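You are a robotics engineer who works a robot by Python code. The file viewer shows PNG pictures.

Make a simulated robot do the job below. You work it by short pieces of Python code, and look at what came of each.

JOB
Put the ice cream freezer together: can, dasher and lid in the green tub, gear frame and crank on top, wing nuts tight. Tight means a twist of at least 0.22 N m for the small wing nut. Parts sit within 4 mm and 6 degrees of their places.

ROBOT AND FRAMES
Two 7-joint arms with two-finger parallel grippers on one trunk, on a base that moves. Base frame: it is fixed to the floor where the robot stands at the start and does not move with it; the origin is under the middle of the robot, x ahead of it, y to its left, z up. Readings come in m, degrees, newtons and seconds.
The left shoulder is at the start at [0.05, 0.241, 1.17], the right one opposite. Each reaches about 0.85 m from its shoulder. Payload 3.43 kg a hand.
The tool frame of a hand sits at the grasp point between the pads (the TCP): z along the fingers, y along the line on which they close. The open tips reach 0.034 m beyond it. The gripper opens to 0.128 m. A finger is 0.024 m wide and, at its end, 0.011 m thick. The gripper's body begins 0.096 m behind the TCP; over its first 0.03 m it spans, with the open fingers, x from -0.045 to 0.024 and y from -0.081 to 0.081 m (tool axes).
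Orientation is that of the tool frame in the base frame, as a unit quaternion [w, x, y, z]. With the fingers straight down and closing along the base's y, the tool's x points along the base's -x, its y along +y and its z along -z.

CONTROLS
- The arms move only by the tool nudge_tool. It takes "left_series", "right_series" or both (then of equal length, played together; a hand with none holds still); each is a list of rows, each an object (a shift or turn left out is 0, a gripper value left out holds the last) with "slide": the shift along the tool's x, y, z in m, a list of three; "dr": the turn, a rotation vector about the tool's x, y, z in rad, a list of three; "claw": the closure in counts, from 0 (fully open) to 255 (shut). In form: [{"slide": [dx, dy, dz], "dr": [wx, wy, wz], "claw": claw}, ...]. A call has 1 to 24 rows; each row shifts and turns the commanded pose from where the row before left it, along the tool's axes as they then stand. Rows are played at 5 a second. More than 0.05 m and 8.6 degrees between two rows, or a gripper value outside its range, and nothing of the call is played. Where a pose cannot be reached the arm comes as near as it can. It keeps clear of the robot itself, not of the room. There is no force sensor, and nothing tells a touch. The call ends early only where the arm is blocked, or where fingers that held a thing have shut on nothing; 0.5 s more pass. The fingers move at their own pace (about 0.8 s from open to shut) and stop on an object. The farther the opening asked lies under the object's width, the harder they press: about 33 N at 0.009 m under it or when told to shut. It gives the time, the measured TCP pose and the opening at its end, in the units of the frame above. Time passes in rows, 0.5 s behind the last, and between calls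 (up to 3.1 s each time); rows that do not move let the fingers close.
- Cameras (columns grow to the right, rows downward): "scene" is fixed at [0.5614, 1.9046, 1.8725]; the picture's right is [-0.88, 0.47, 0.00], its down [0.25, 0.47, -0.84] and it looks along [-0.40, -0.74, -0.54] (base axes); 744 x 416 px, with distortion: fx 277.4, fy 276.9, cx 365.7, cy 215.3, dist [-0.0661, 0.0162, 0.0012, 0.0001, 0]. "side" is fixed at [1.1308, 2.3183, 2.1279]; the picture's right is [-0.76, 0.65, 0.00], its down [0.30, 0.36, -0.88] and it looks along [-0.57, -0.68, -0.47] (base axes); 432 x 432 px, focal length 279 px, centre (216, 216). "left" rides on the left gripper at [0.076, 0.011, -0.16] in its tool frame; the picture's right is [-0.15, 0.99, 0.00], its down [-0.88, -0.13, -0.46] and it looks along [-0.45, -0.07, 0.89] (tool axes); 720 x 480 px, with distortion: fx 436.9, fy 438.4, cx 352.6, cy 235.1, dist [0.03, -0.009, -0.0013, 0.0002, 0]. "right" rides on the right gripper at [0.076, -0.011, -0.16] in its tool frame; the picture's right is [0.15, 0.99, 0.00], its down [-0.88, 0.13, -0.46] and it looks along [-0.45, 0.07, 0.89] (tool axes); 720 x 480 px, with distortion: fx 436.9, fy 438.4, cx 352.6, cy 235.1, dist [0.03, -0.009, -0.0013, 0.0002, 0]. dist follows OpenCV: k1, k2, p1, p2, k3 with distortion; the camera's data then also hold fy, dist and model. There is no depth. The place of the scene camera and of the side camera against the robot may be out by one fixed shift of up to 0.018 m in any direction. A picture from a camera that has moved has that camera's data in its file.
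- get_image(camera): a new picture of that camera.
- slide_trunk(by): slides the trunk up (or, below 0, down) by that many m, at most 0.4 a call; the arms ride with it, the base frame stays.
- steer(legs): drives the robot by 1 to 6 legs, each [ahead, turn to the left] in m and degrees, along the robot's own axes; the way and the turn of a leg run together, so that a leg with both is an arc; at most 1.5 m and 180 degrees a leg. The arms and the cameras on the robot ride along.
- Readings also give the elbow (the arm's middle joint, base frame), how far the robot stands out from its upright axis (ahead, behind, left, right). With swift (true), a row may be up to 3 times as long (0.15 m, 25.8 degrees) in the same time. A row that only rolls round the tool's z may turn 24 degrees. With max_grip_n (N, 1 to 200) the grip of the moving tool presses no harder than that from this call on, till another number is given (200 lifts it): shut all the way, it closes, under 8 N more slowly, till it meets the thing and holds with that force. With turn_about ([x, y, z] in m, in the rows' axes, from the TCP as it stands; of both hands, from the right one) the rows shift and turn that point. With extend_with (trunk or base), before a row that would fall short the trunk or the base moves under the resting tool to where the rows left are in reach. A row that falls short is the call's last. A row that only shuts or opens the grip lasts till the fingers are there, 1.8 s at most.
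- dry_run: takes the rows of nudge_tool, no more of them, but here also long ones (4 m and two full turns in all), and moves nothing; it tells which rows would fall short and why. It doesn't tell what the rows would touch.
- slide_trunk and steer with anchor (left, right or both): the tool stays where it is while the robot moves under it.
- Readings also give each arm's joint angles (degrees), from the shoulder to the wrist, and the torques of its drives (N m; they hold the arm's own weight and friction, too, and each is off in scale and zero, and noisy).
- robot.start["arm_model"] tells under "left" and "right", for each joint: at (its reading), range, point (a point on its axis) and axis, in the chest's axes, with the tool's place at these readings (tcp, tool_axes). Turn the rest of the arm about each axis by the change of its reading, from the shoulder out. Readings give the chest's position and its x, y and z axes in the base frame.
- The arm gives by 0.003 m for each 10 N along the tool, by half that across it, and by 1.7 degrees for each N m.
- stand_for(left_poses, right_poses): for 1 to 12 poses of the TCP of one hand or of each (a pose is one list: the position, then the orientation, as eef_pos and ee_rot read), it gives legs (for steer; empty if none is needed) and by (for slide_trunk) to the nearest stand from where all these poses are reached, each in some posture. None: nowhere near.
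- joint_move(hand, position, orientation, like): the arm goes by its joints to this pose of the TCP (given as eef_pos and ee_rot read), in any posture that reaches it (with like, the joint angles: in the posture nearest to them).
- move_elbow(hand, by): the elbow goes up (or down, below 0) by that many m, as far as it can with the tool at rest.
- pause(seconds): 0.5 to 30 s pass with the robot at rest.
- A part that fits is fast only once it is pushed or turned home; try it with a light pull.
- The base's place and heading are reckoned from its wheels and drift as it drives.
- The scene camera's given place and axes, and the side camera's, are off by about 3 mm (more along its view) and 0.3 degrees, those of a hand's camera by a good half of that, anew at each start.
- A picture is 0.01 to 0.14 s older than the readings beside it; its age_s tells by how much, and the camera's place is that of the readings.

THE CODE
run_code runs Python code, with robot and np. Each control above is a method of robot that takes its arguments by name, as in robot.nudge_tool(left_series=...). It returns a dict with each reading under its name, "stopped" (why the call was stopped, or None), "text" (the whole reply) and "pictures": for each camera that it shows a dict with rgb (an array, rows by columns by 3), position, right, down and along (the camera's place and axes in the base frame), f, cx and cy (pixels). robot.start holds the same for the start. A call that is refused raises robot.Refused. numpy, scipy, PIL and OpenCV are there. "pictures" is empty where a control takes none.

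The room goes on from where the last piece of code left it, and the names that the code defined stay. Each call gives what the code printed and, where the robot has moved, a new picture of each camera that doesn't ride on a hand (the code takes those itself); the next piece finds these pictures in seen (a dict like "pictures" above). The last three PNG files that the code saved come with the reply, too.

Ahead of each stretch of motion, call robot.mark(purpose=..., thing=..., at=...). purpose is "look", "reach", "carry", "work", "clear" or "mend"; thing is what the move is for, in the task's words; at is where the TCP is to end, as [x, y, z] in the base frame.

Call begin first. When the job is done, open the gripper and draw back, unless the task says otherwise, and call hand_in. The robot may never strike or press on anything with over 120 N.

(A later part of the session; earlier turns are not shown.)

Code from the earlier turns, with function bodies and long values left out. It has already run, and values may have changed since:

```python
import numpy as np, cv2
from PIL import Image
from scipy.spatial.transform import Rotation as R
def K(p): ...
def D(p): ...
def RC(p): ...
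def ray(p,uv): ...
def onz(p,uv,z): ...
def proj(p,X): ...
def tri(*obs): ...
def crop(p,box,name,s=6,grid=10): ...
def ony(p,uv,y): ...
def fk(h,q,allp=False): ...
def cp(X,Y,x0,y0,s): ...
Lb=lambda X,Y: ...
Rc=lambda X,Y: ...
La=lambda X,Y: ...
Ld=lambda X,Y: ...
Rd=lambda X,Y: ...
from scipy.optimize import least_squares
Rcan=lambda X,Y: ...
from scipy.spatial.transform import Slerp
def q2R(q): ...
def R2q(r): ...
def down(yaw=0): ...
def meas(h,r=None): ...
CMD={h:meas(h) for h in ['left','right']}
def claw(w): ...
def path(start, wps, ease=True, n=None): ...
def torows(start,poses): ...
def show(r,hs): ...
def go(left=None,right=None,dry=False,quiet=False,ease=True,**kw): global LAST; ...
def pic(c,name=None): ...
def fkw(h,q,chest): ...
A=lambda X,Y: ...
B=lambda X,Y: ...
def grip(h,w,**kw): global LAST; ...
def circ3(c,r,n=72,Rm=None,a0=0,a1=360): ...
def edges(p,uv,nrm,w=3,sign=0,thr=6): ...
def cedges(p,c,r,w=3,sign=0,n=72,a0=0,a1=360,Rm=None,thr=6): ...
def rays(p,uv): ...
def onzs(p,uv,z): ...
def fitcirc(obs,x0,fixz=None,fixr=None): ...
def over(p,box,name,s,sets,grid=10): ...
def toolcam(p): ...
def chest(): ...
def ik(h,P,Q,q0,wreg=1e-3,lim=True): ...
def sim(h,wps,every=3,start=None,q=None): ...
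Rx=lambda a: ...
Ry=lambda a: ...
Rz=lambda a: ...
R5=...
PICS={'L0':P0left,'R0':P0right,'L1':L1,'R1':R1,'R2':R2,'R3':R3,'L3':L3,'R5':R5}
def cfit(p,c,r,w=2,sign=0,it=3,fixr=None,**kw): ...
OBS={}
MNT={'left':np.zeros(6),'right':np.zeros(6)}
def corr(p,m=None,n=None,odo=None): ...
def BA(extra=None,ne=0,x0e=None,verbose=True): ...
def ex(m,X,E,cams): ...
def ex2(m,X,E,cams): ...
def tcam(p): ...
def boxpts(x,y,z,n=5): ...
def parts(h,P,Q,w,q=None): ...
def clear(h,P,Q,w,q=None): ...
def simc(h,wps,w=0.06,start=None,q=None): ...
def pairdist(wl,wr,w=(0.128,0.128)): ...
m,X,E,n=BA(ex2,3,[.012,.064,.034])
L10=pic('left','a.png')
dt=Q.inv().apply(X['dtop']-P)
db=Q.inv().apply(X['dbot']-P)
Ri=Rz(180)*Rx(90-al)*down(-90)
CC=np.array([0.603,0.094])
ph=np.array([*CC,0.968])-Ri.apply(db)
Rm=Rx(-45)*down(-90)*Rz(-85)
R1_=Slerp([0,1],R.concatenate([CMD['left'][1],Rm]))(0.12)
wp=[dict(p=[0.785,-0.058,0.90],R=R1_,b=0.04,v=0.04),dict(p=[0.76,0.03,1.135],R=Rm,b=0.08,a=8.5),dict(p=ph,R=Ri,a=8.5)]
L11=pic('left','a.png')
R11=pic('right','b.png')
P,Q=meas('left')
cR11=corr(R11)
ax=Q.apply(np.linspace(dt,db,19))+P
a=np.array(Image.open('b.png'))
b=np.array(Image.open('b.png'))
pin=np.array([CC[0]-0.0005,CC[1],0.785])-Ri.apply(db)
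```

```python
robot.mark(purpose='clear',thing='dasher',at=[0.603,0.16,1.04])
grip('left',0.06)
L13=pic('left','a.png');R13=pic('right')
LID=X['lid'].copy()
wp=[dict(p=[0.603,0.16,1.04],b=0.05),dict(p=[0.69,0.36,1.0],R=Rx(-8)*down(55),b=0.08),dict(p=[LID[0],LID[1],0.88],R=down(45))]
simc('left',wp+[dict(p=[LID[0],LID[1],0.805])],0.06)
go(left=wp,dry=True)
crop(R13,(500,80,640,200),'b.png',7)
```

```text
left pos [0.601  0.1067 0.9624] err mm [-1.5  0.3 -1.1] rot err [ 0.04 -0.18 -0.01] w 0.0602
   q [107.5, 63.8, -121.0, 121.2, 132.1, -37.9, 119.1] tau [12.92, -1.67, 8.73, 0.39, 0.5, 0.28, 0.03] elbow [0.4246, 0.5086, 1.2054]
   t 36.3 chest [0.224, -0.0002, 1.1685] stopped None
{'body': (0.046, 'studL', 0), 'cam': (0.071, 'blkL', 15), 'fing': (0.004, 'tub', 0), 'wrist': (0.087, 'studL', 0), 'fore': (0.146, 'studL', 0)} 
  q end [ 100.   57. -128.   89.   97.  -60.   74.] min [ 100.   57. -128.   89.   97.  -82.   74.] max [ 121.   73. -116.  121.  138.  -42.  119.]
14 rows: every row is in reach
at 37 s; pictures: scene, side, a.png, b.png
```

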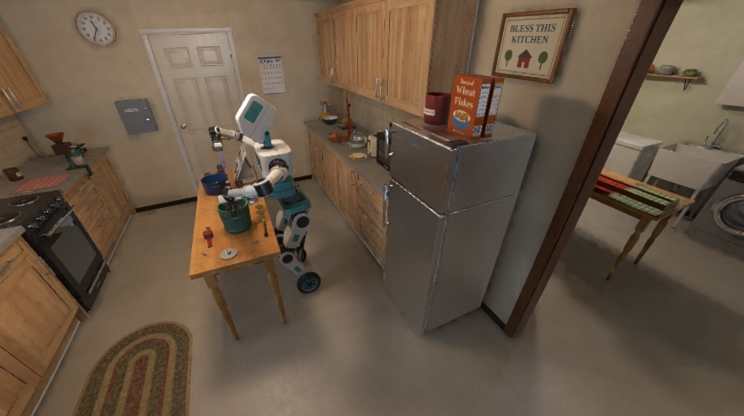

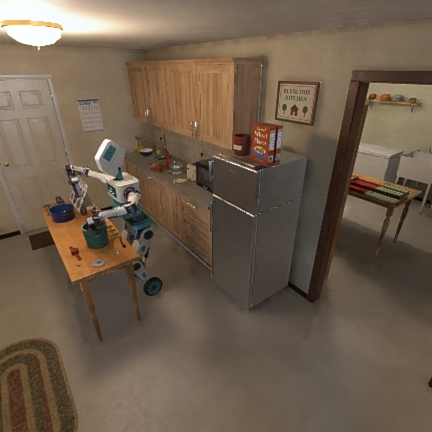

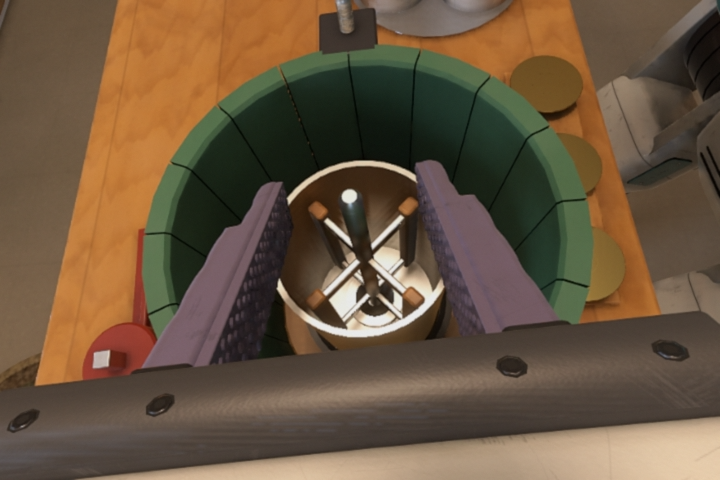

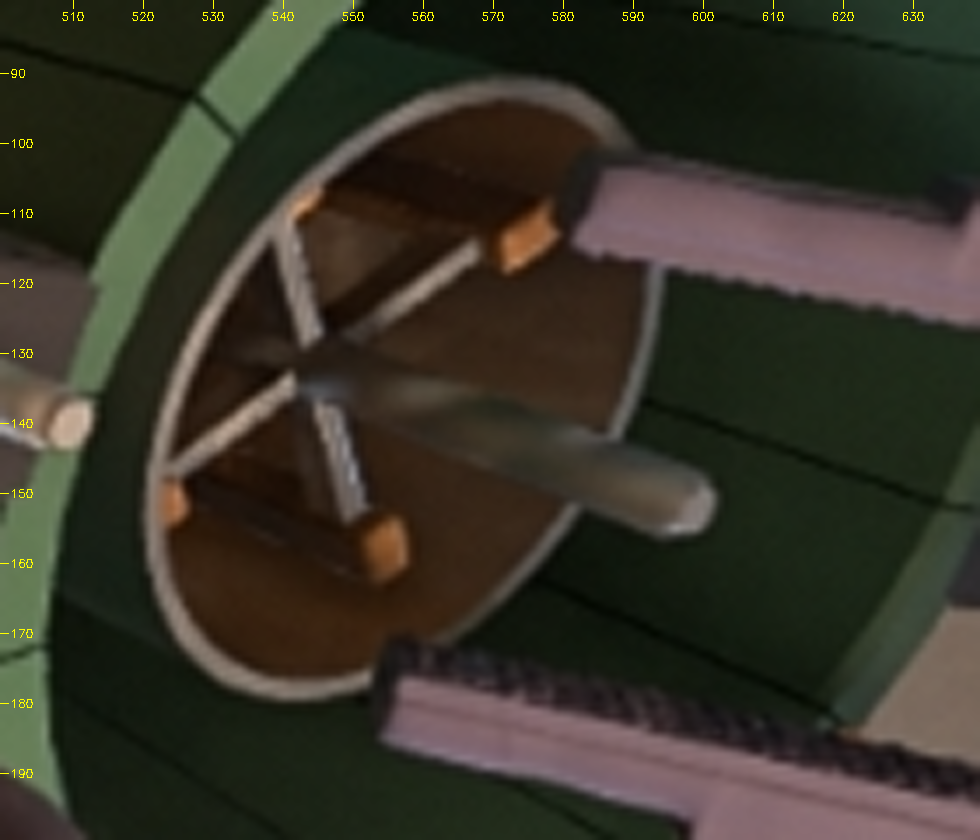

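```python
robot.mark(purpose='reach',thing='lid',at=[float(LID[0]),float(LID[1]),0.803])
go(left=wp)
L14=pic('left','a.png');R14=pic('right')
crop(L13,(260,150,470,350),'b.png',5)
crop(R14,(480,80,680,200),'c.png',6)
```

```text
left pos [0.6976 0.3814 0.8796] err mm [-0.2  1.  -0.4] rot err [0.02 0.26 0.28] w 0.0602
   q [104.6, 61.0, -120.2, 92.4, 96.8, -72.7, 73.9] tau [15.77, -1.18, 8.56, -0.79, -0.08, -0.02, 0.07] elbow [0.4333, 0.5049, 1.205]
   t 40.1 chest [0.2233, -0.0016, 1.1716] stopped None
at 40 s; pictures: scene, side, a.png, b.png, c.png
```

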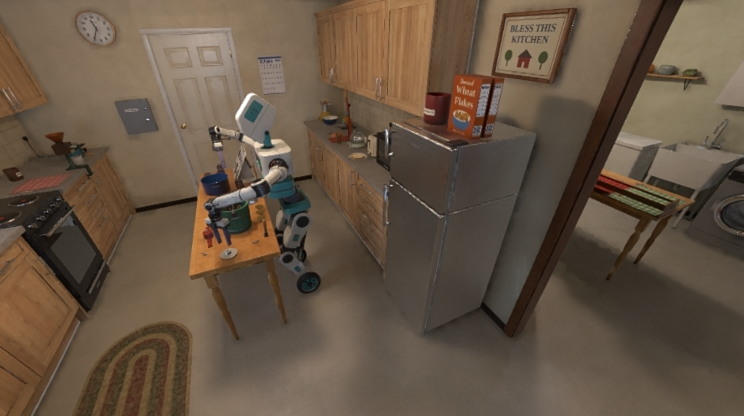

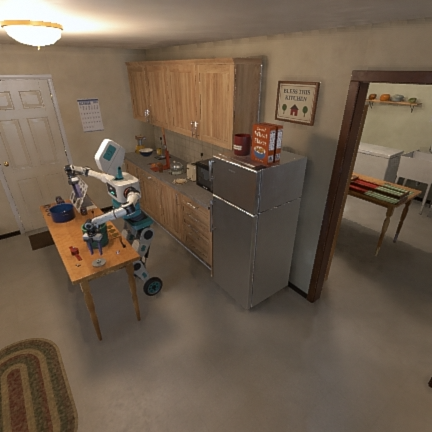

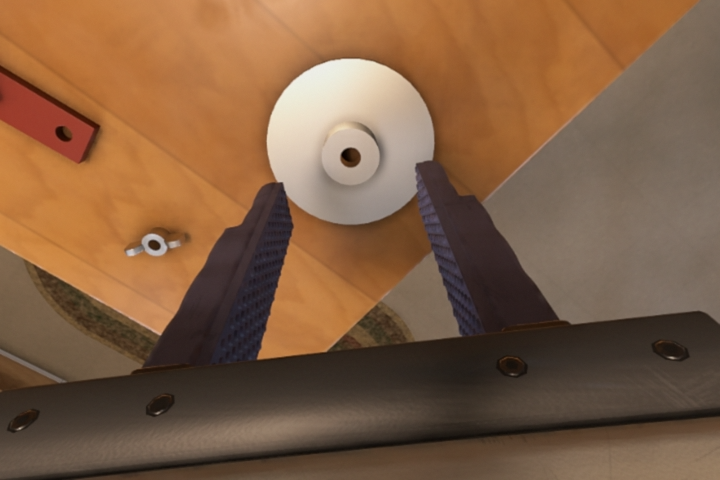

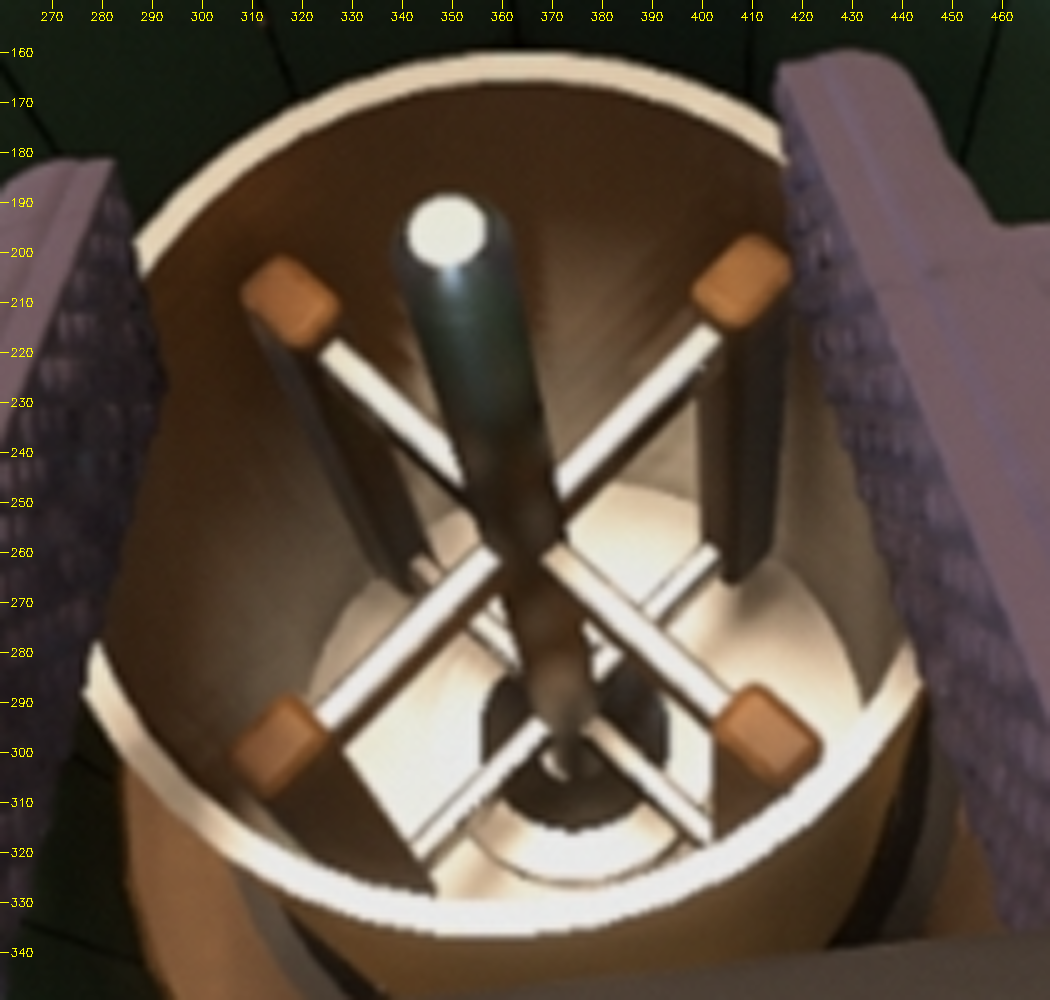

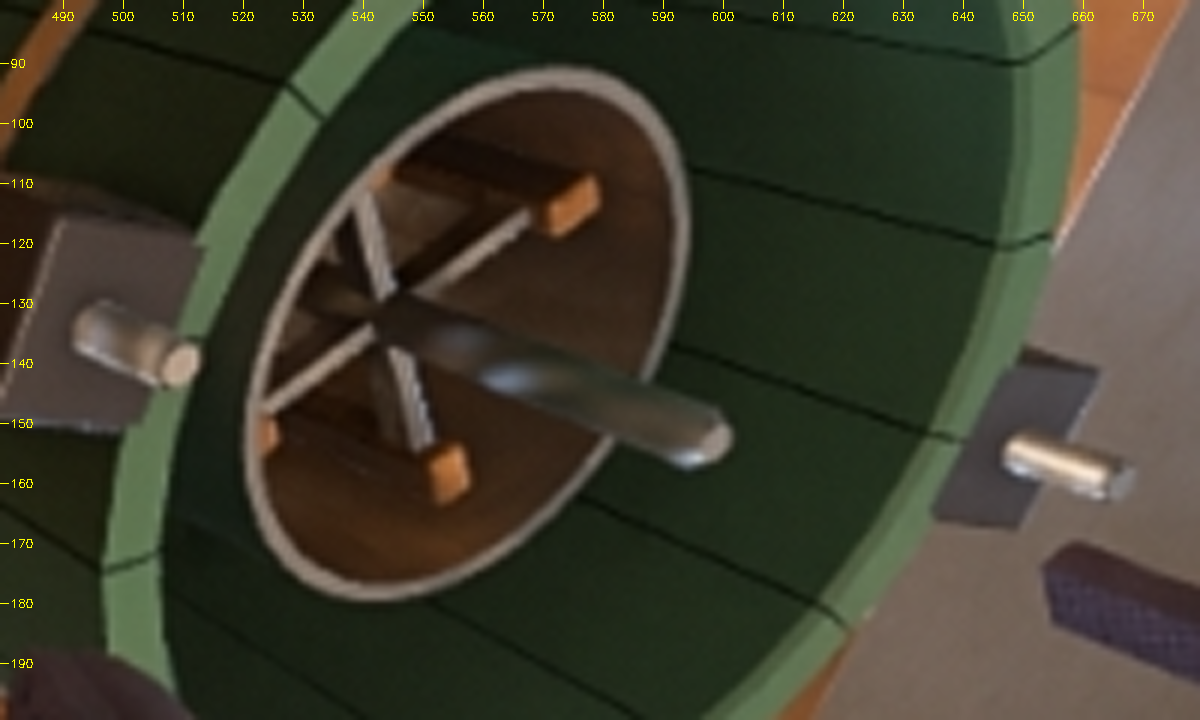

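```python
PICS.update({'L13':L13,'L14':L14,'R14':R14,'L11':L11})
def addc(k,pn,uv,z,rr,sg,w=1.5):
    p=corr(PICS[pn]);c,r_,res,e=cfit(p,onz(p,uv,z),rr,w,sg);u=proj(p,c)[0];OBS[(k,pn)]=u;print(k,pn,np.round(u-uv,2),c,round(r_,4),res,len(e));return e
addc('shaft','L13',(349,195.7),0.966,0.0033,-1)
OBS[('shaft','R14')]=np.array(cp(715,440,480,80,6));OBS[('studR','R14')]=np.array(cp(180,364,480,80,6));OBS[('studL','R14')]=np.array(cp(1122,483,480,80,6))
addc('lid','L14',(350.5,157),0.786,0.0058,1)
addc('nutB','L14',(154.5,245),0.768,0.004,1)
addc('holeL','L14',(64,134),0.7653,0.0048,1)
addc('holeR','L11',(227.5,290),0.7653,0.0048,1)
addc('can2','L13',tuple(proj(corr(L13),[*CC,.9124])[0]),0.9124,0.048,-1,3)
addc('can2','R14',tuple(proj(corr(R14),[*CC,.9124])[0]),0.9124,0.048,-1,2)
m,X,E,n=BA(ex2,3,[.012,.064,.034]);MNT.update(m)
cam=lambda k:corr(PICS[k],None,n[k])
for nm,z,rr in [('hub',0.786,0.016),('disc',0.767,0.053)]:
    ob=[]
    for k in ['L0','L1','L3','L14','R5']:
        c,r_,res,e=cfit(cam(k),[*X['lid'][:2],z],rr,2);ob.append((cam(k),e));print(k,c,r_,res)
    print(nm,fitcirc(ob,[*c,r_]))
crop(L14,(255,45,445,235),'a.png',5);a=crop(R5,(540,175,665,280),'b.png',8);a=crop(L14,(110,215,200,275),'c.png',8);b=crop(R5,(610,25,670,85),'c.png',8);Image.fromarray(np.hstack([a,b])).save('c.png')
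```

```text
shaft L13 [-0.12  0.08] [0.6005 0.0958 0.966 ] 0.0031 0.01 36
lid L14 [-0.33  0.19] [0.6974 0.3814 0.786 ] 0.006 0.03 36
nutB L14 [-0.63 -0.32] [0.8337 0.3128 0.768 ] 0.0041 0.04 36
holeL L14 [-0.59 -0.59] [0.797  0.2348 0.7653] 0.0048 0.05 36
holeR L11 [-0.29 -0.07] [0.8011 0.01   0.7653] 0.0047 0.07 36
can2 L13 [2.55 1.66] [0.6018 0.0951 0.9124] 0.0481 0.04 23
can2 R14 [ 0.05 -1.04] [0.6019 0.0935 0.9124] 0.048 0.08 35
rms 0.48698399846300067 max 3.203501648609485
left [ 0.7196 -0.8143 -0.0295] [-0.0334  0.0571  0.0484] sd [0.3523 0.4487 0.7833]
right [-1.2089 -1.5697  5.7874] [-0.1435  0.2385 -0.1623] sd [0.3071 0.4375 0.7669]
odo [-0.0017 -0.0002 -0.    ] E [0.0116 0.0643 0.0342]
bLni [0.5934 0.1913 0.9418] [0.4 0.4 0.8]
bRfi [ 0.6094 -0.0027  0.9429] [0.4 0.4 0.9]
bRni [ 0.5814 -0.0012  0.9416] [0.4 0.4 0.8]
can2 [0.6029 0.0944 0.9124] [0.4 0.5 0.8]
canrim [ 0.7594 -0.3487  0.8911] [1.3 0.5 2.9]
corner [0.4058 0.4931 0.7557] [1.  2.2 4.3]
dbot [ 0.7613 -0.2448  0.7902] [0.5 0.5 0.9]
dtop [ 0.7728 -0.0628  0.789 ] [0.4 0.5 0.7]
holeL [0.7965 0.2342 0.7654] [0.7 0.5 0.9]
holeR [0.8023 0.0099 0.7655] [0.6 0.6 0.9]
lid [0.6972 0.3808 0.7861] [0.6 0.6 1.3]
nutA [0.5263 0.3415 0.7678] [0.6 0.7 1.3]
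nutB [0.8333 0.3121 0.7678] [1.  0.6 1.4]
shaft [0.6018 0.0945 0.9649] [0.4 0.5 0.7]
sock [ 0.7595 -0.3487  0.7691] [1.3 0.5 4.9]
sq [0.7995 0.1221 0.8206] [0.8 0.5 1.4]
studL [0.6084 0.2064 0.9622] [0.4 0.4 0.7]
studR [ 0.5947 -0.018   0.9623] [0.4 0.3 0.7]
L0 [0.6988 0.3812 0.786 ] 0.016823737645815327 0.13
L1 [0.6975 0.3809 0.786 ] 0.016973984965556632 0.07
L3 [0.6974 0.3806 0.786 ] 0.016998051360386377 0.07
L14 [0.6971 0.3808 0.786 ] 0.0170935120926748 0.04
R5 [0.6971 0.3809 0.786 ] 0.016895688678082246 0.07
hub (array([0.6971, 0.3806, 0.7872, 0.0169]), 0.16, 159)
L0 [0.6994 0.3813 0.767 ] 0.05243813882958661 0.07
L1 [0.6976 0.3811 0.767 ] 0.05234436928482527 0.07
L3 [0.6977 0.3807 0.767 ] 0.05230680715468949 0.06
L14 [0.6973 0.381  0.767 ] 0.052491015406791325 0.04
R5 [0.6976 0.3816 0.767 ] 0.05234318252619399 0.07
disc (array([0.6971, 0.3805, 0.769 , 0.0521]), 0.19, 178)
at 40 s; pictures: a.png, b.png, c.png
```

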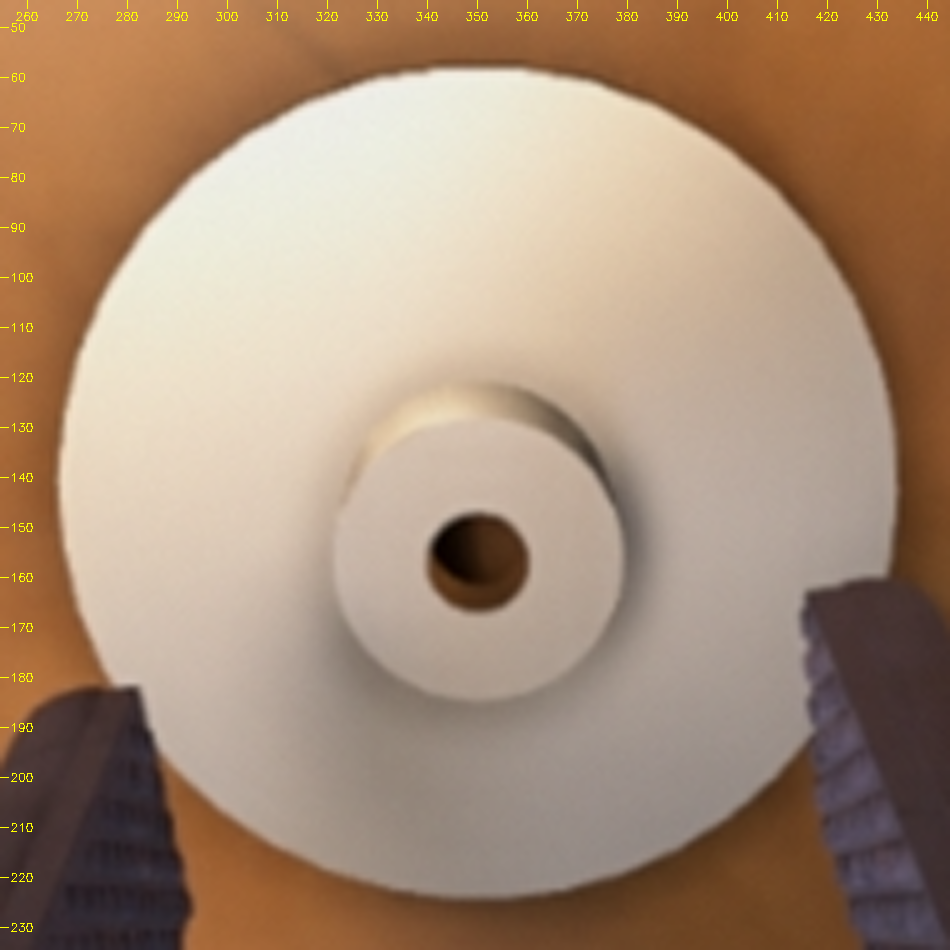

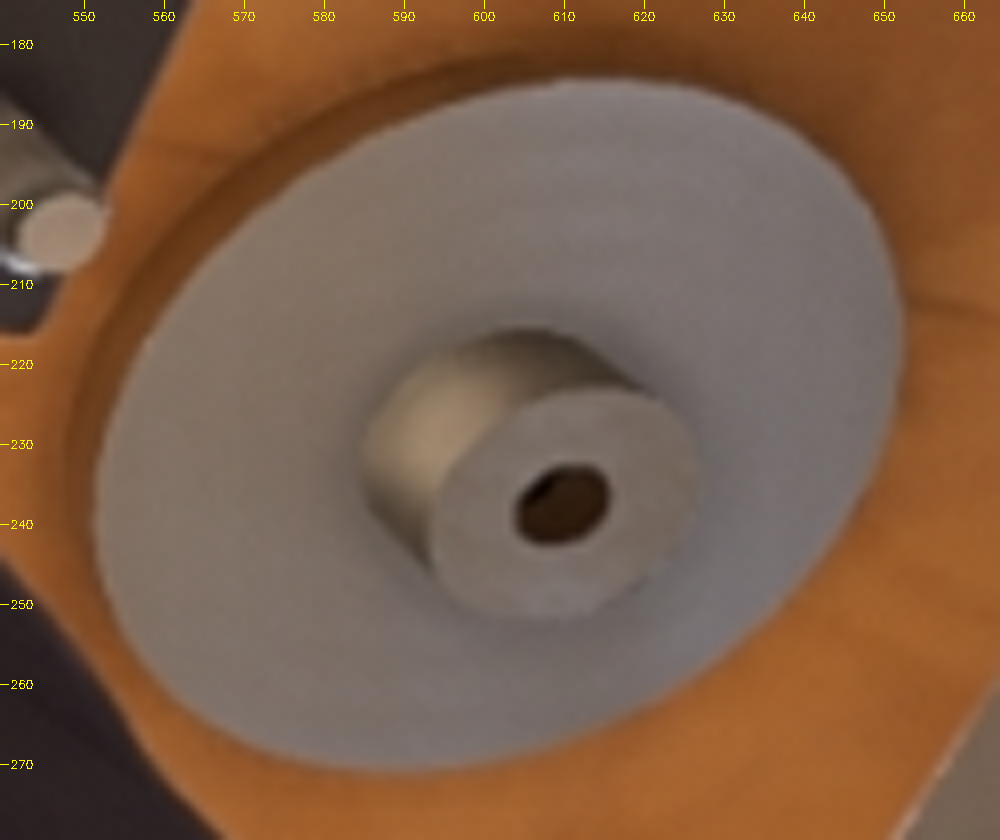

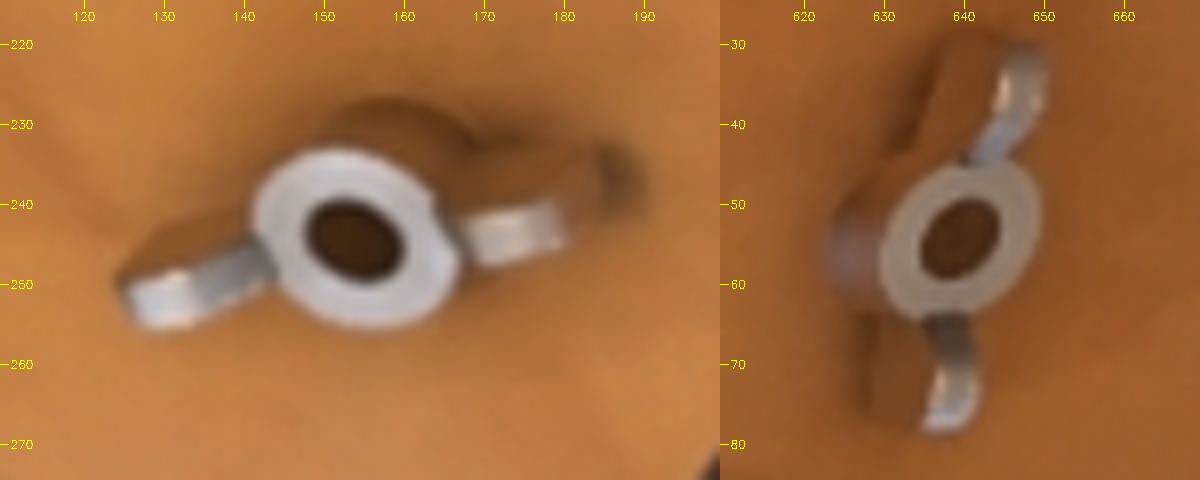

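```python
robot.mark(purpose='reach',thing='lid',at=[0.6972,0.3808,0.805])
go(left=[dict(p=[0.6974,0.3803,0.8058],v=0.025)])
grip('left',0.0)
L15=pic('left','a.png')
t=tcam(L15)
for z,rr,sg in [(0.0185,0.006,1),(0.036,0.052,0)]:
    c,r_,res,e=cfit(t,[0,0,z],rr,4,sg);print(c,r_,res,len(e),fitcirc([(t,e)],[*c,r_],fixr=rr))
```

```text
left pos [0.7003 0.3798 0.8044] err mm [ 2.9 -0.5 -1.4] rot err [-0.09  0.21  0.28] w 0.0602
   q [96.7, 57.1, -124.0, 87.9, 95.5, -62.0, 73.7] tau [15.58, -0.9, 7.93, -0.58, -0.05, -0.04, 0.02] elbow [0.4595, 0.4906, 1.1797]
   t 41.4 chest [0.2234, -0.0013, 1.1696] stopped None
left pos [0.7003 0.3795 0.8045] err mm [ 2.9 -0.8 -1.3] rot err [ 0.15 -0.06  0.39] w 0.0321
   q [96.9, 57.2, -124.1, 88.4, 94.9, -61.9, 74.5] tau [15.45, -0.21, 8.12, -0.43, -0.05, -0.07, 0.0] elbow [0.4561, 0.491, 1.1829]
   t 42.3 chest [0.2238, -0.0014, 1.1693] stopped None
[ 0.0009 -0.0002  0.0185] 0.006029508616887798 0.03 36 (array([ 0.0013, -0.0001,  0.0176,  0.006 ]), 0.03, 36)
[ 0.0013 -0.0001  0.036 ] 0.05194807151354218 0.06 29 (array([ 0.0013, -0.0001,  0.0362,  0.052 ]), 0.06, 29)
at 42 s; pictures: scene, side, a.png
```

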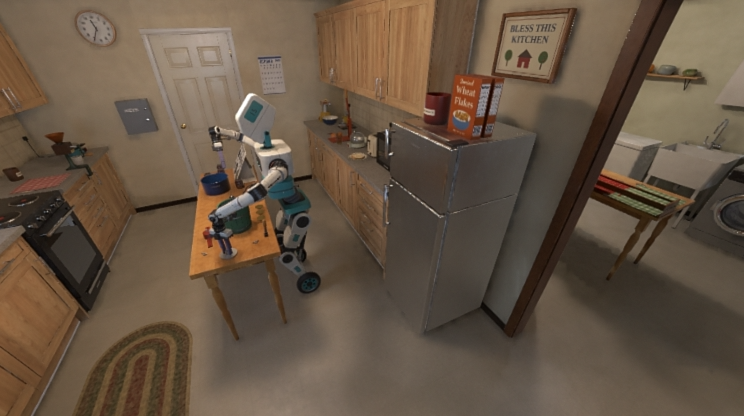

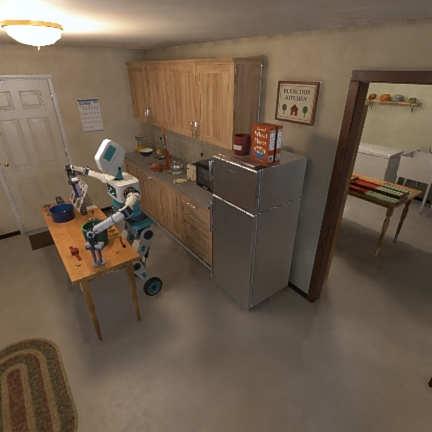

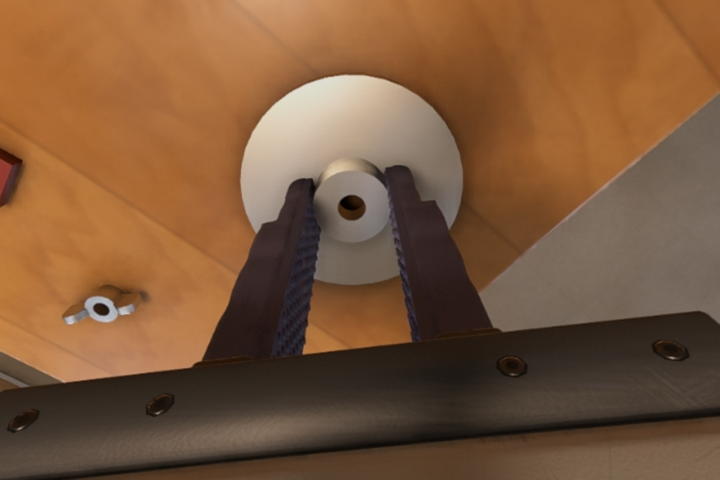

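```python
SL=X['studL'].copy();SR=X['studR'].copy();SH=X['shaft'].copy()
lidt=np.array([0.0013,0,0.036])
Q=down(0);tp=SH-Q.apply(lidt)
wp=[dict(p=[0.695,0.365,0.95],R=down(35),b=0.05),dict(p=[0.67,0.28,1.04],R=down(20),b=0.05),dict(p=[tp[0],tp[1]+0.01,1.036],R=Q,b=0.02),dict(p=[tp[0]-0.001,tp[1],1.02],v=0.02)]
robot.mark(purpose='carry',thing='lid',at=[float(tp[0]),float(tp[1]),0.951])
go(left=wp)
L16=pic('left','a.png');R16=pic('right')
def seeat(p,Xw,rr,sg,w=3):
    c,r_,res,e=cfit(p,Xw,rr,w,sg,fixr=rr,it=2);c,r_,res,e=cfit(p,c,rr,1.5,sg);return c,round(r_,4),res,len(e)
c=corr(L16)
for s in (SL,SR): print(s,seeat(c,s,0.0031,-1))
t=tcam(L16);print(seeat(t,lidt,0.052,0),seeat(t,[0.0013,0,0.0176],0.006,1))
P,Q=meas('left');print('lid',seeat(c,P+Q.apply([0.0013,0,0.0176]),0.006,1))
crop(R16,(480,80,720,240),'b.png',5)
```

```text
left pos [0.6017 0.0958 1.0173] err mm [-0.4  1.3 -2.7] rot err [-0.11  0.    0.34] w 0.0321
   q [117.9, 31.0, -105.4, 113.6, 111.9, -80.6, 78.1] tau [15.71, 0.42, 8.87, -2.58, 0.01, -0.04, -0.02] elbow [0.5211, 0.3816, 1.2949]
   t 45.6 chest [0.2221, -0.0001, 1.1706] stopped None
[0.6084 0.2064 0.9622] (array([0.6101, 0.2073, 0.9622]), np.float64(0.0031), 0.04, 36)
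[ 0.5947 -0.018   0.9623] (array([ 0.5958, -0.0185,  0.9623]), np.float64(0.0031), 0.05, 36)
(array([ 0.0013, -0.0001,  0.036 ]), np.float64(0.0521), 0.07, 29) (array([ 0.0013, -0.0001,  0.0176]), np.float64(0.006), 0.02, 36)
lid (array([0.6011, 0.0958, 0.9997]), np.float64(0.0061), 0.02, 36)
at 46 s; pictures: scene, side, a.png, b.png
```

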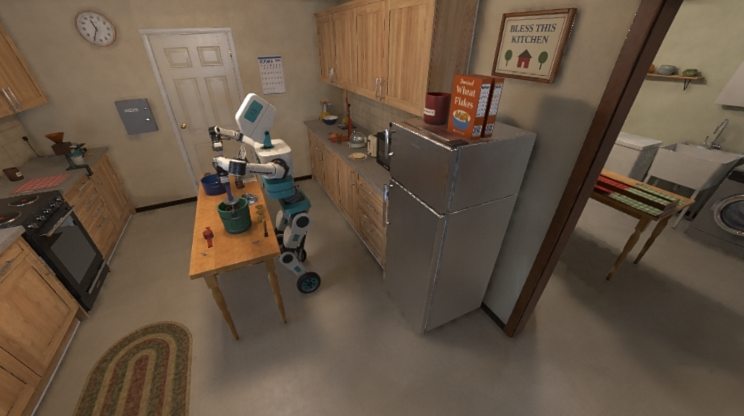

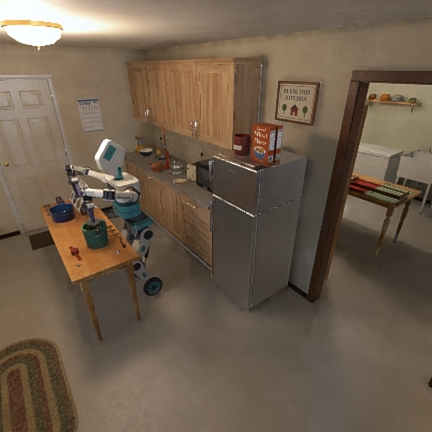

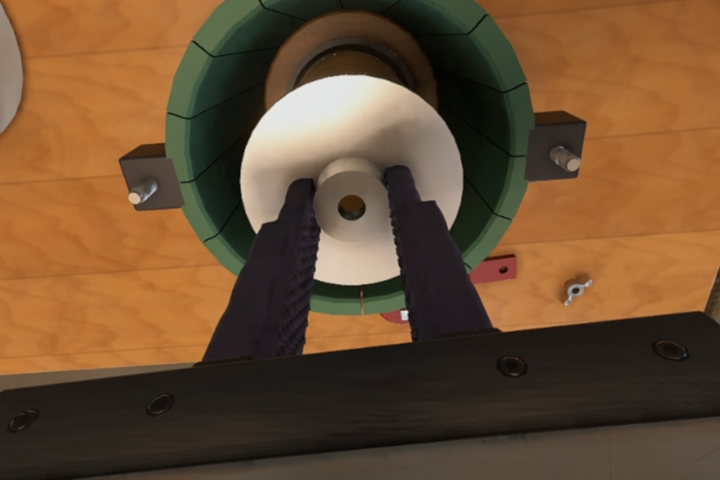

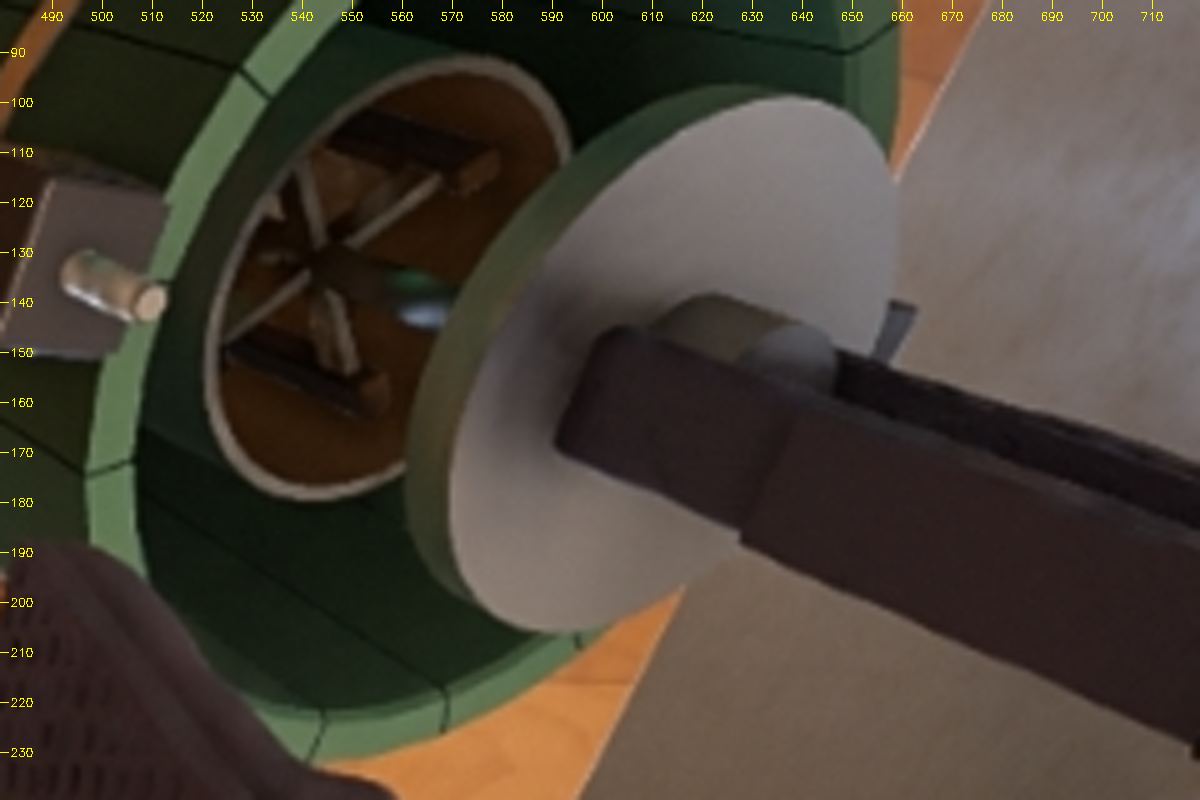

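```python
def wcam(p,P,Q):
    t=tcam(p);c=dict(t);c['position']=P+Q.apply(t['position'])
    for k in ['right','down','along']: c[k]=Q.apply(t[k])
    return c
def localize(p,marks):
    P,Q=p['tcp'];c=wcam(p,P,Q);ob=[]
    for Xw,rr,sg in marks:
        s=seeat(c,Xw,rr,sg);ob.append((Xw,proj(c,s[0])[0]));print('  mark',np.round((s[0]-Xw)*1000,1),s[1:])
    def f(x):
        c=wcam(p,P+x[:3],R.from_rotvec(x[3:])*Q)
        return np.r_[np.concatenate([(proj(c,Xw)[0]-u)/0.4 for Xw,u in ob]),x[:3]/0.001,x[3:]/0.0015]
    s=least_squares(f,np.zeros(6),x_scale=1e-3);print('  shift',np.round(s.x[:3]*1000,1),np.round(np.degrees(s.x[3:]),2))
    return P+s.x[:3],R.from_rotvec(s.x[3:])*Q
P,Q=localize(L16,[(SL,.0031,-1),(SR,.0031,-1)])
lw=P+Q.apply(lidt);tgt=0.5*(SH[:2]+X['can2'][:2]);d=np.r_[tgt-lw[:2],0];print(lw,d)
c0=CMD['left'][0]+d
go(left=[dict(p=c0+[0,0,-0.004],n=1.5,b=0.002),dict(p=[c0[0],c0[1],0.998],v=0.008,b=0),dict(p=[c0[0],c0[1],0.966],v=0.012)])
L17=pic('left','a.png');R17=pic('right');crop(R17,(480,70,720,230),'b.png',5)
t=tcam(L17);print(seeat(t,lidt,0.052,0),seeat(t,[0.0013,0,0.0176],0.006,1))
P,Q=localize(L17,[(SL,.0031,-1),(SR,.0031,-1)]);print(P+Q.apply(lidt))
```

```text
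mark [ 0.9 -0.1  0. ] (np.float64(0.0031), 0.05, 36)
  mark [0.8 0.3 0. ] (np.float64(0.003), 0.05, 36)
  shift [-1.  -0.   0.3] [-0.01  0.01  0.02]
[0.5994 0.0957 0.9816] [ 0.0029 -0.0012  0.    ]
left pos [0.6061 0.0918 0.9647] err mm [ 1.2 -1.5 -1.3] rot err [0.   0.   0.23] w 0.0321
   q [112.1, 29.7, -109.0, 114.2, 104.8, -75.6, 79.9] tau [15.99, 0.67, 8.8, -1.75, -0.04, -0.01, 0.06] elbow [0.5365, 0.3752, 1.2695]
   t 47.6 chest [0.2221, -0.0002, 1.1706] stopped None
(array([ 0.0013, -0.0001,  0.036 ]), np.float64(0.0521), 0.06, 29) (array([ 0.0014, -0.0001,  0.0176]), np.float64(0.0061), 0.04, 31)
  mark [ 1.3 -0.5  0. ] (np.float64(0.0031), 0.03, 32)
  mark [ 0.6 -1.9  0. ] (np.float64(0.003), 0.03, 36)
  shift [-0.5  1.2 -0.9] [-0.03  0.    0.09]
[0.6043 0.093  0.9278]
at 48 s; pictures: scene, side, a.png, b.png
```

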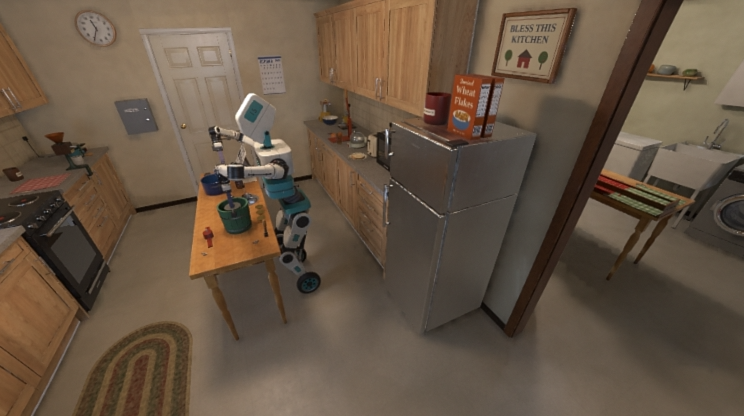

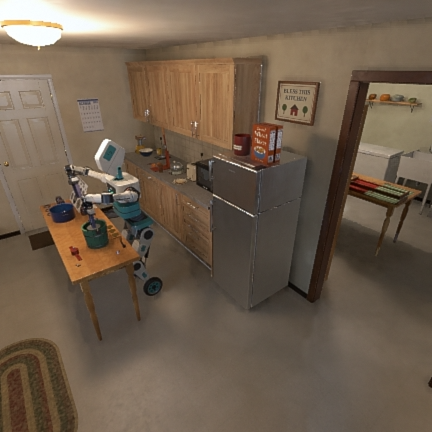

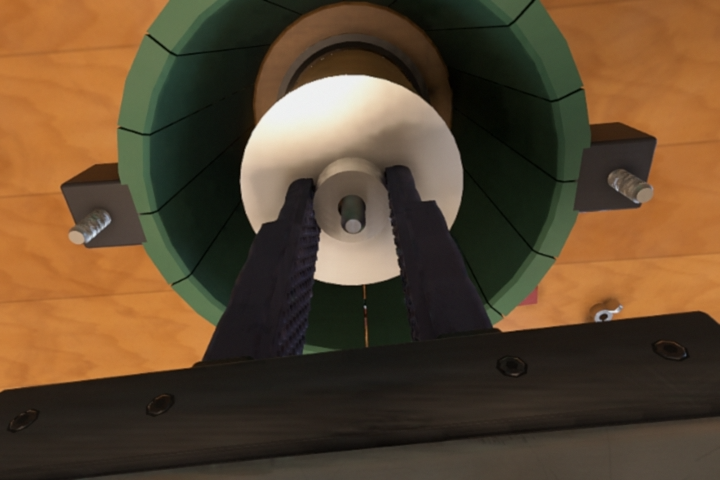

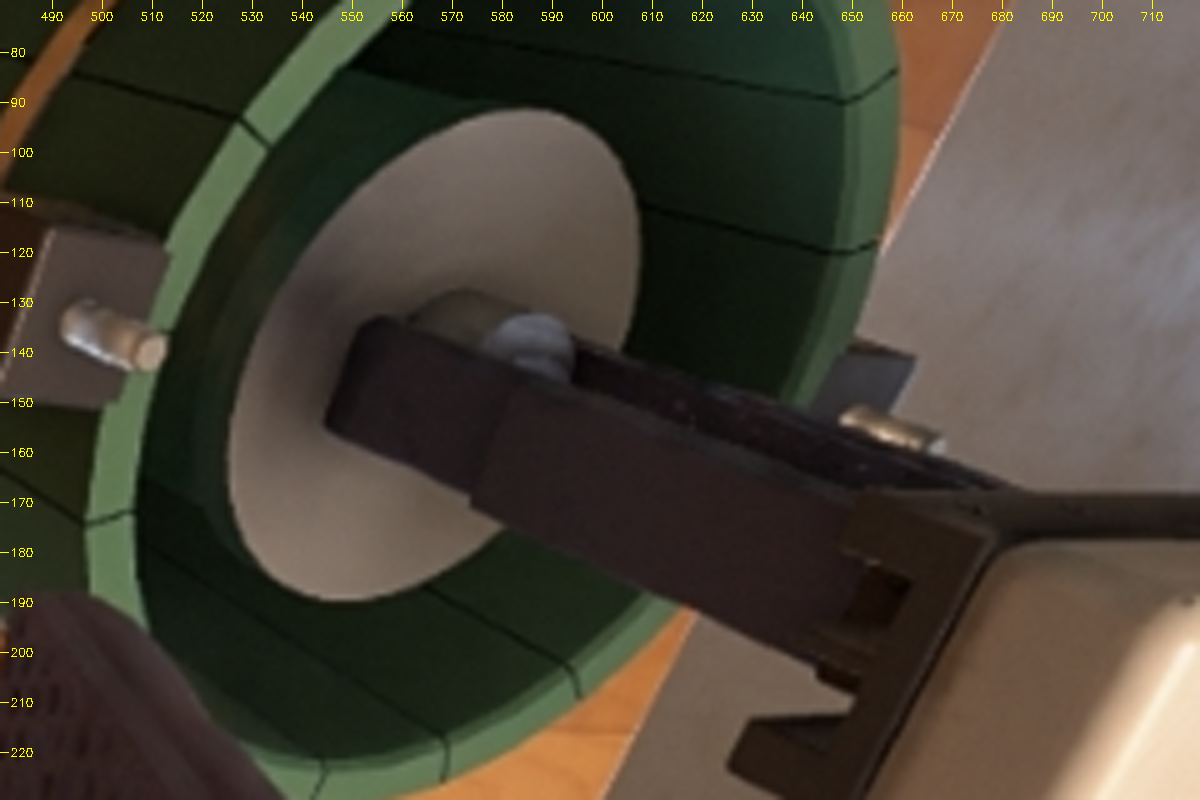

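```python
robot.mark(purpose='work',thing='lid',at=[0.604,0.0944,0.951])
c0=CMD['left'][0]+[-0.0016,0.0014,0]
go(left=[dict(p=c0+[0,0,-0.002],n=1,b=0.001),dict(p=c0+[0,0,-0.020],v=0.006)])
L18=pic('left','a.png');R18=pic('right');crop(R18,(480,70,720,230),'b.png',5)
t=tcam(L18);print(seeat(t,lidt,0.052,0),seeat(t,[0.0013,0,0.0176],0.017,0))
P,Q=localize(L18,[(SL,.0031,-1),(SR,.0031,-1)]);print(P+Q.apply(lidt))
```

```text
left pos [0.6051 0.093  0.9527] err mm [ 1.8 -1.7  6.7] rot err [ 0.   -0.11  0.34] w 0.0321
   q [111.7, 29.6, -110.9, 114.7, 103.6, -73.7, 80.4] tau [10.11, -1.24, 4.13, -1.52, -0.32, 0.26, -0.02] elbow [0.5342, 0.3763, 1.2654]
   t 48.8 chest [0.2225, -0.0007, 1.1703] stopped None
(array([ 0.0012, -0.0001,  0.036 ]), np.float64(0.0521), 0.05, 29) (array([ 0.0013, -0.0001,  0.0176]), np.float64(0.0169), 0.1, 30)
  mark [ 2.2 -0.5  0. ] (np.float64(0.0031), 0.05, 32)
  mark [0.3 0.7 0. ] (np.float64(0.0033), 0.24, 22)
  shift [-1.6  0.2  0.7] [-0.14  0.01  0.28]
[0.6023 0.0931 0.9174]
at 49 s; pictures: scene, side, a.png, b.png
```

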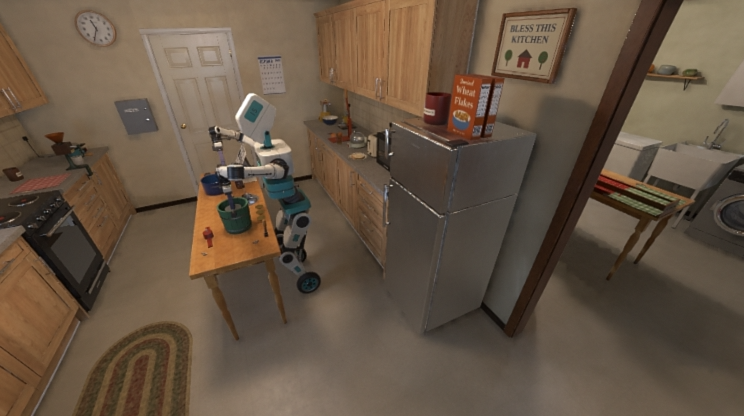

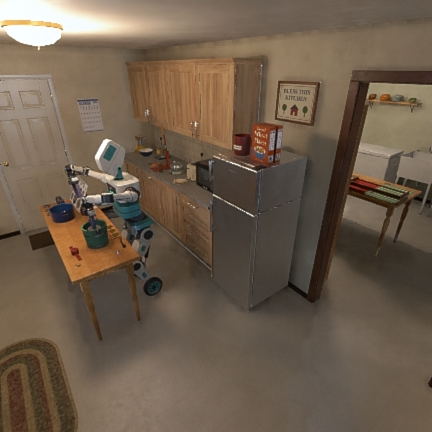

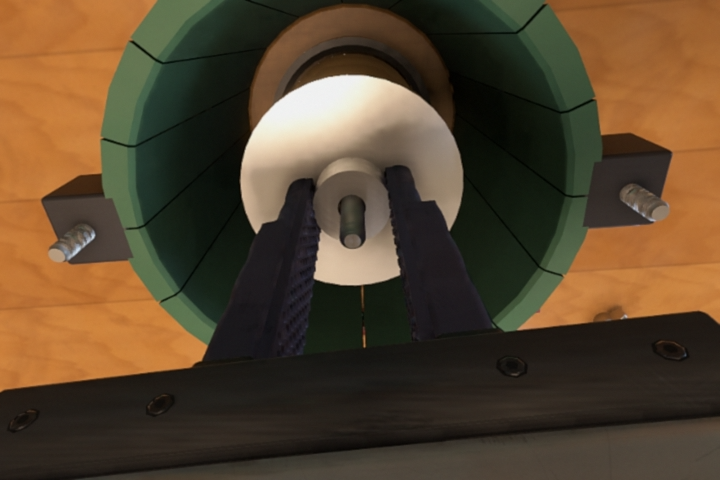

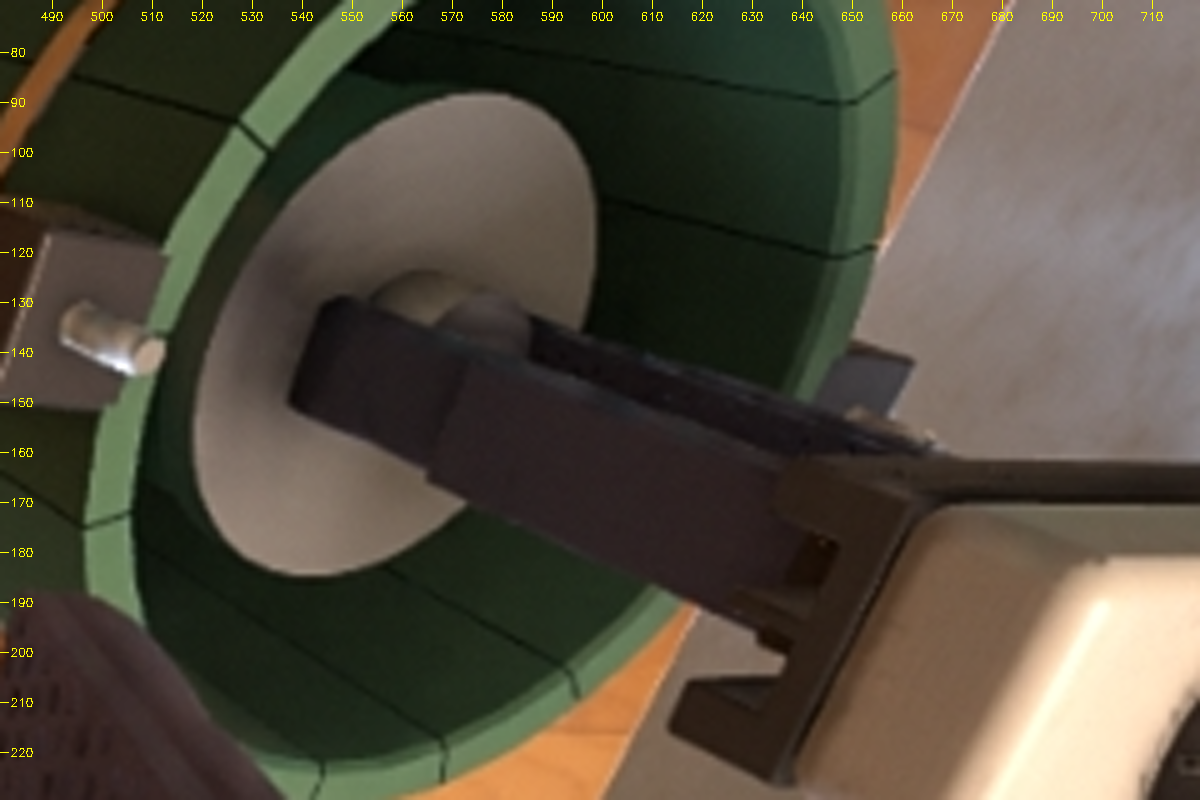

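```python
PICS.update({'L16':L16,'L17':L17,'L18':L18,'R18':R18,'L15':L15})
for k,a,b in [('L16',(573,165),(134,198)),('L17',(645,194),(75.5,237)),('L18',(660.5,212),(56,256))]:
    addc('studL',k,a,0.9622,.0031,-1);addc('studR',k,b,0.9622,.0031,-1)
addc('nutB','L16',(575.5,291),0.768,0.004,1);addc('holeL','L16',(503,269.5),0.7653,0.0048,1);addc('nutB','L15',(101,310),0.768,0.004,1)
OBS[('studR','R18')]=np.array(cp(149,355,480,70,5))
addc('disc','L18',tuple(proj(tcam(L18),lidt)[0]),0.916,0.052,0,2)
addc('disc','R18',tuple(proj(corr(R18),[*CC,.916])[0]),0.916,0.052,-1,2)
m,X,E,n=BA(ex2,3,[.012,.064,.034]);MNT.update(m)
im=L18['rgb'].astype(float);p=dict(L18);p['rgb']=(255*(im/255)**0.5).astype(np.uint8);crop(p,(230,0,480,300),'a.png',4)
p=dict(R18);p['rgb']=(255*np.clip(R18['rgb']/160,0,1)**0.55).astype(np.uint8);crop(p,(490,70,620,200),'b.png',7)
```

```text
studL L16 [ 0.14 -0.54] [0.6101 0.2073 0.9622] 0.0031 0.04 36
studR L16 [-0.19 -0.02] [ 0.5958 -0.0186  0.9622] 0.0031 0.05 36
studL L17 [-0.41  0.92] [0.6108 0.2068 0.9622] 0.0031 0.03 32
studR L17 [0.45 0.17] [ 0.5966 -0.019   0.9622] 0.003 0.03 36
studL L18 [-0.4  1. ] [0.6112 0.2077 0.9622] 0.0031 0.04 31
studR L18 [ 0.11 -0.89] [ 0.5971 -0.0201  0.9622] 0.003 0.04 36
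nutB L16 [-0.25 -0.8 ] [0.8355 0.3127 0.768 ] 0.0039 0.07 36
holeL L16 [-0.08 -0.17] [0.7986 0.2342 0.7653] 0.0046 0.04 36
nutB L15 [-0.11 -1.02] [0.8349 0.3121 0.768 ] 0.0042 0.02 36
disc L18 [-0.23  0.26] [0.6051 0.0939 0.916 ] 0.0526 0.04 29
disc R18 [1.46 1.12] [0.6041 0.0967 0.916 ] 0.0522 0.07 31
rms 0.5315022253556506 max 3.384389512637134
left [ 0.7339 -1.1256  0.177 ] [-0.0737  0.0511  0.0204] sd [0.3243 0.4291 0.7076]
right [-1.0714 -1.4732  5.6452] [-0.1245  0.2042 -0.1372] sd [0.3011 0.4248 0.7516]
odo [-0.0011  0.     -0.0005] E [0.0116 0.0644 0.0343]
bLni [0.5937 0.1914 0.9423] [0.4 0.3 0.8]
bRfi [ 0.6097 -0.0026  0.9433] [0.4 0.4 0.9]
bRni [ 0.5817 -0.001   0.9421] [0.4 0.3 0.8]
can2 [0.603  0.0945 0.9131] [0.4 0.5 0.7]
canrim [ 0.7595 -0.3486  0.8914] [1.3 0.5 2.9]
corner [0.4068 0.4928 0.7558] [1.  2.1 4.3]
dbot [ 0.7614 -0.2447  0.7904] [0.5 0.4 0.9]
disc [0.6035 0.0943 0.9156] [0.5 0.3 0.9]
dtop [ 0.773  -0.0627  0.7893] [0.4 0.4 0.7]
holeL [0.797  0.2341 0.7657] [0.6 0.4 0.9]
holeR [0.8025 0.0099 0.7658] [0.6 0.6 0.9]
lid [0.6975 0.3804 0.787 ] [0.6 0.5 1.2]
nutA [0.5268 0.3412 0.7688] [0.5 0.6 1.1]
nutB [0.8334 0.312  0.7688] [0.8 0.4 1. ]
shaft [0.6019 0.0946 0.9655] [0.4 0.5 0.7]
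sock [ 0.7595 -0.3486  0.7693] [1.3 0.5 5. ]
sq [0.7997 0.1221 0.8211] [0.8 0.5 1.4]
studL [0.6087 0.2064 0.9629] [0.4 0.3 0.7]
studR [ 0.5948 -0.0178  0.963 ] [0.3 0.3 0.7]
at 49 s; pictures: a.png, b.png
```

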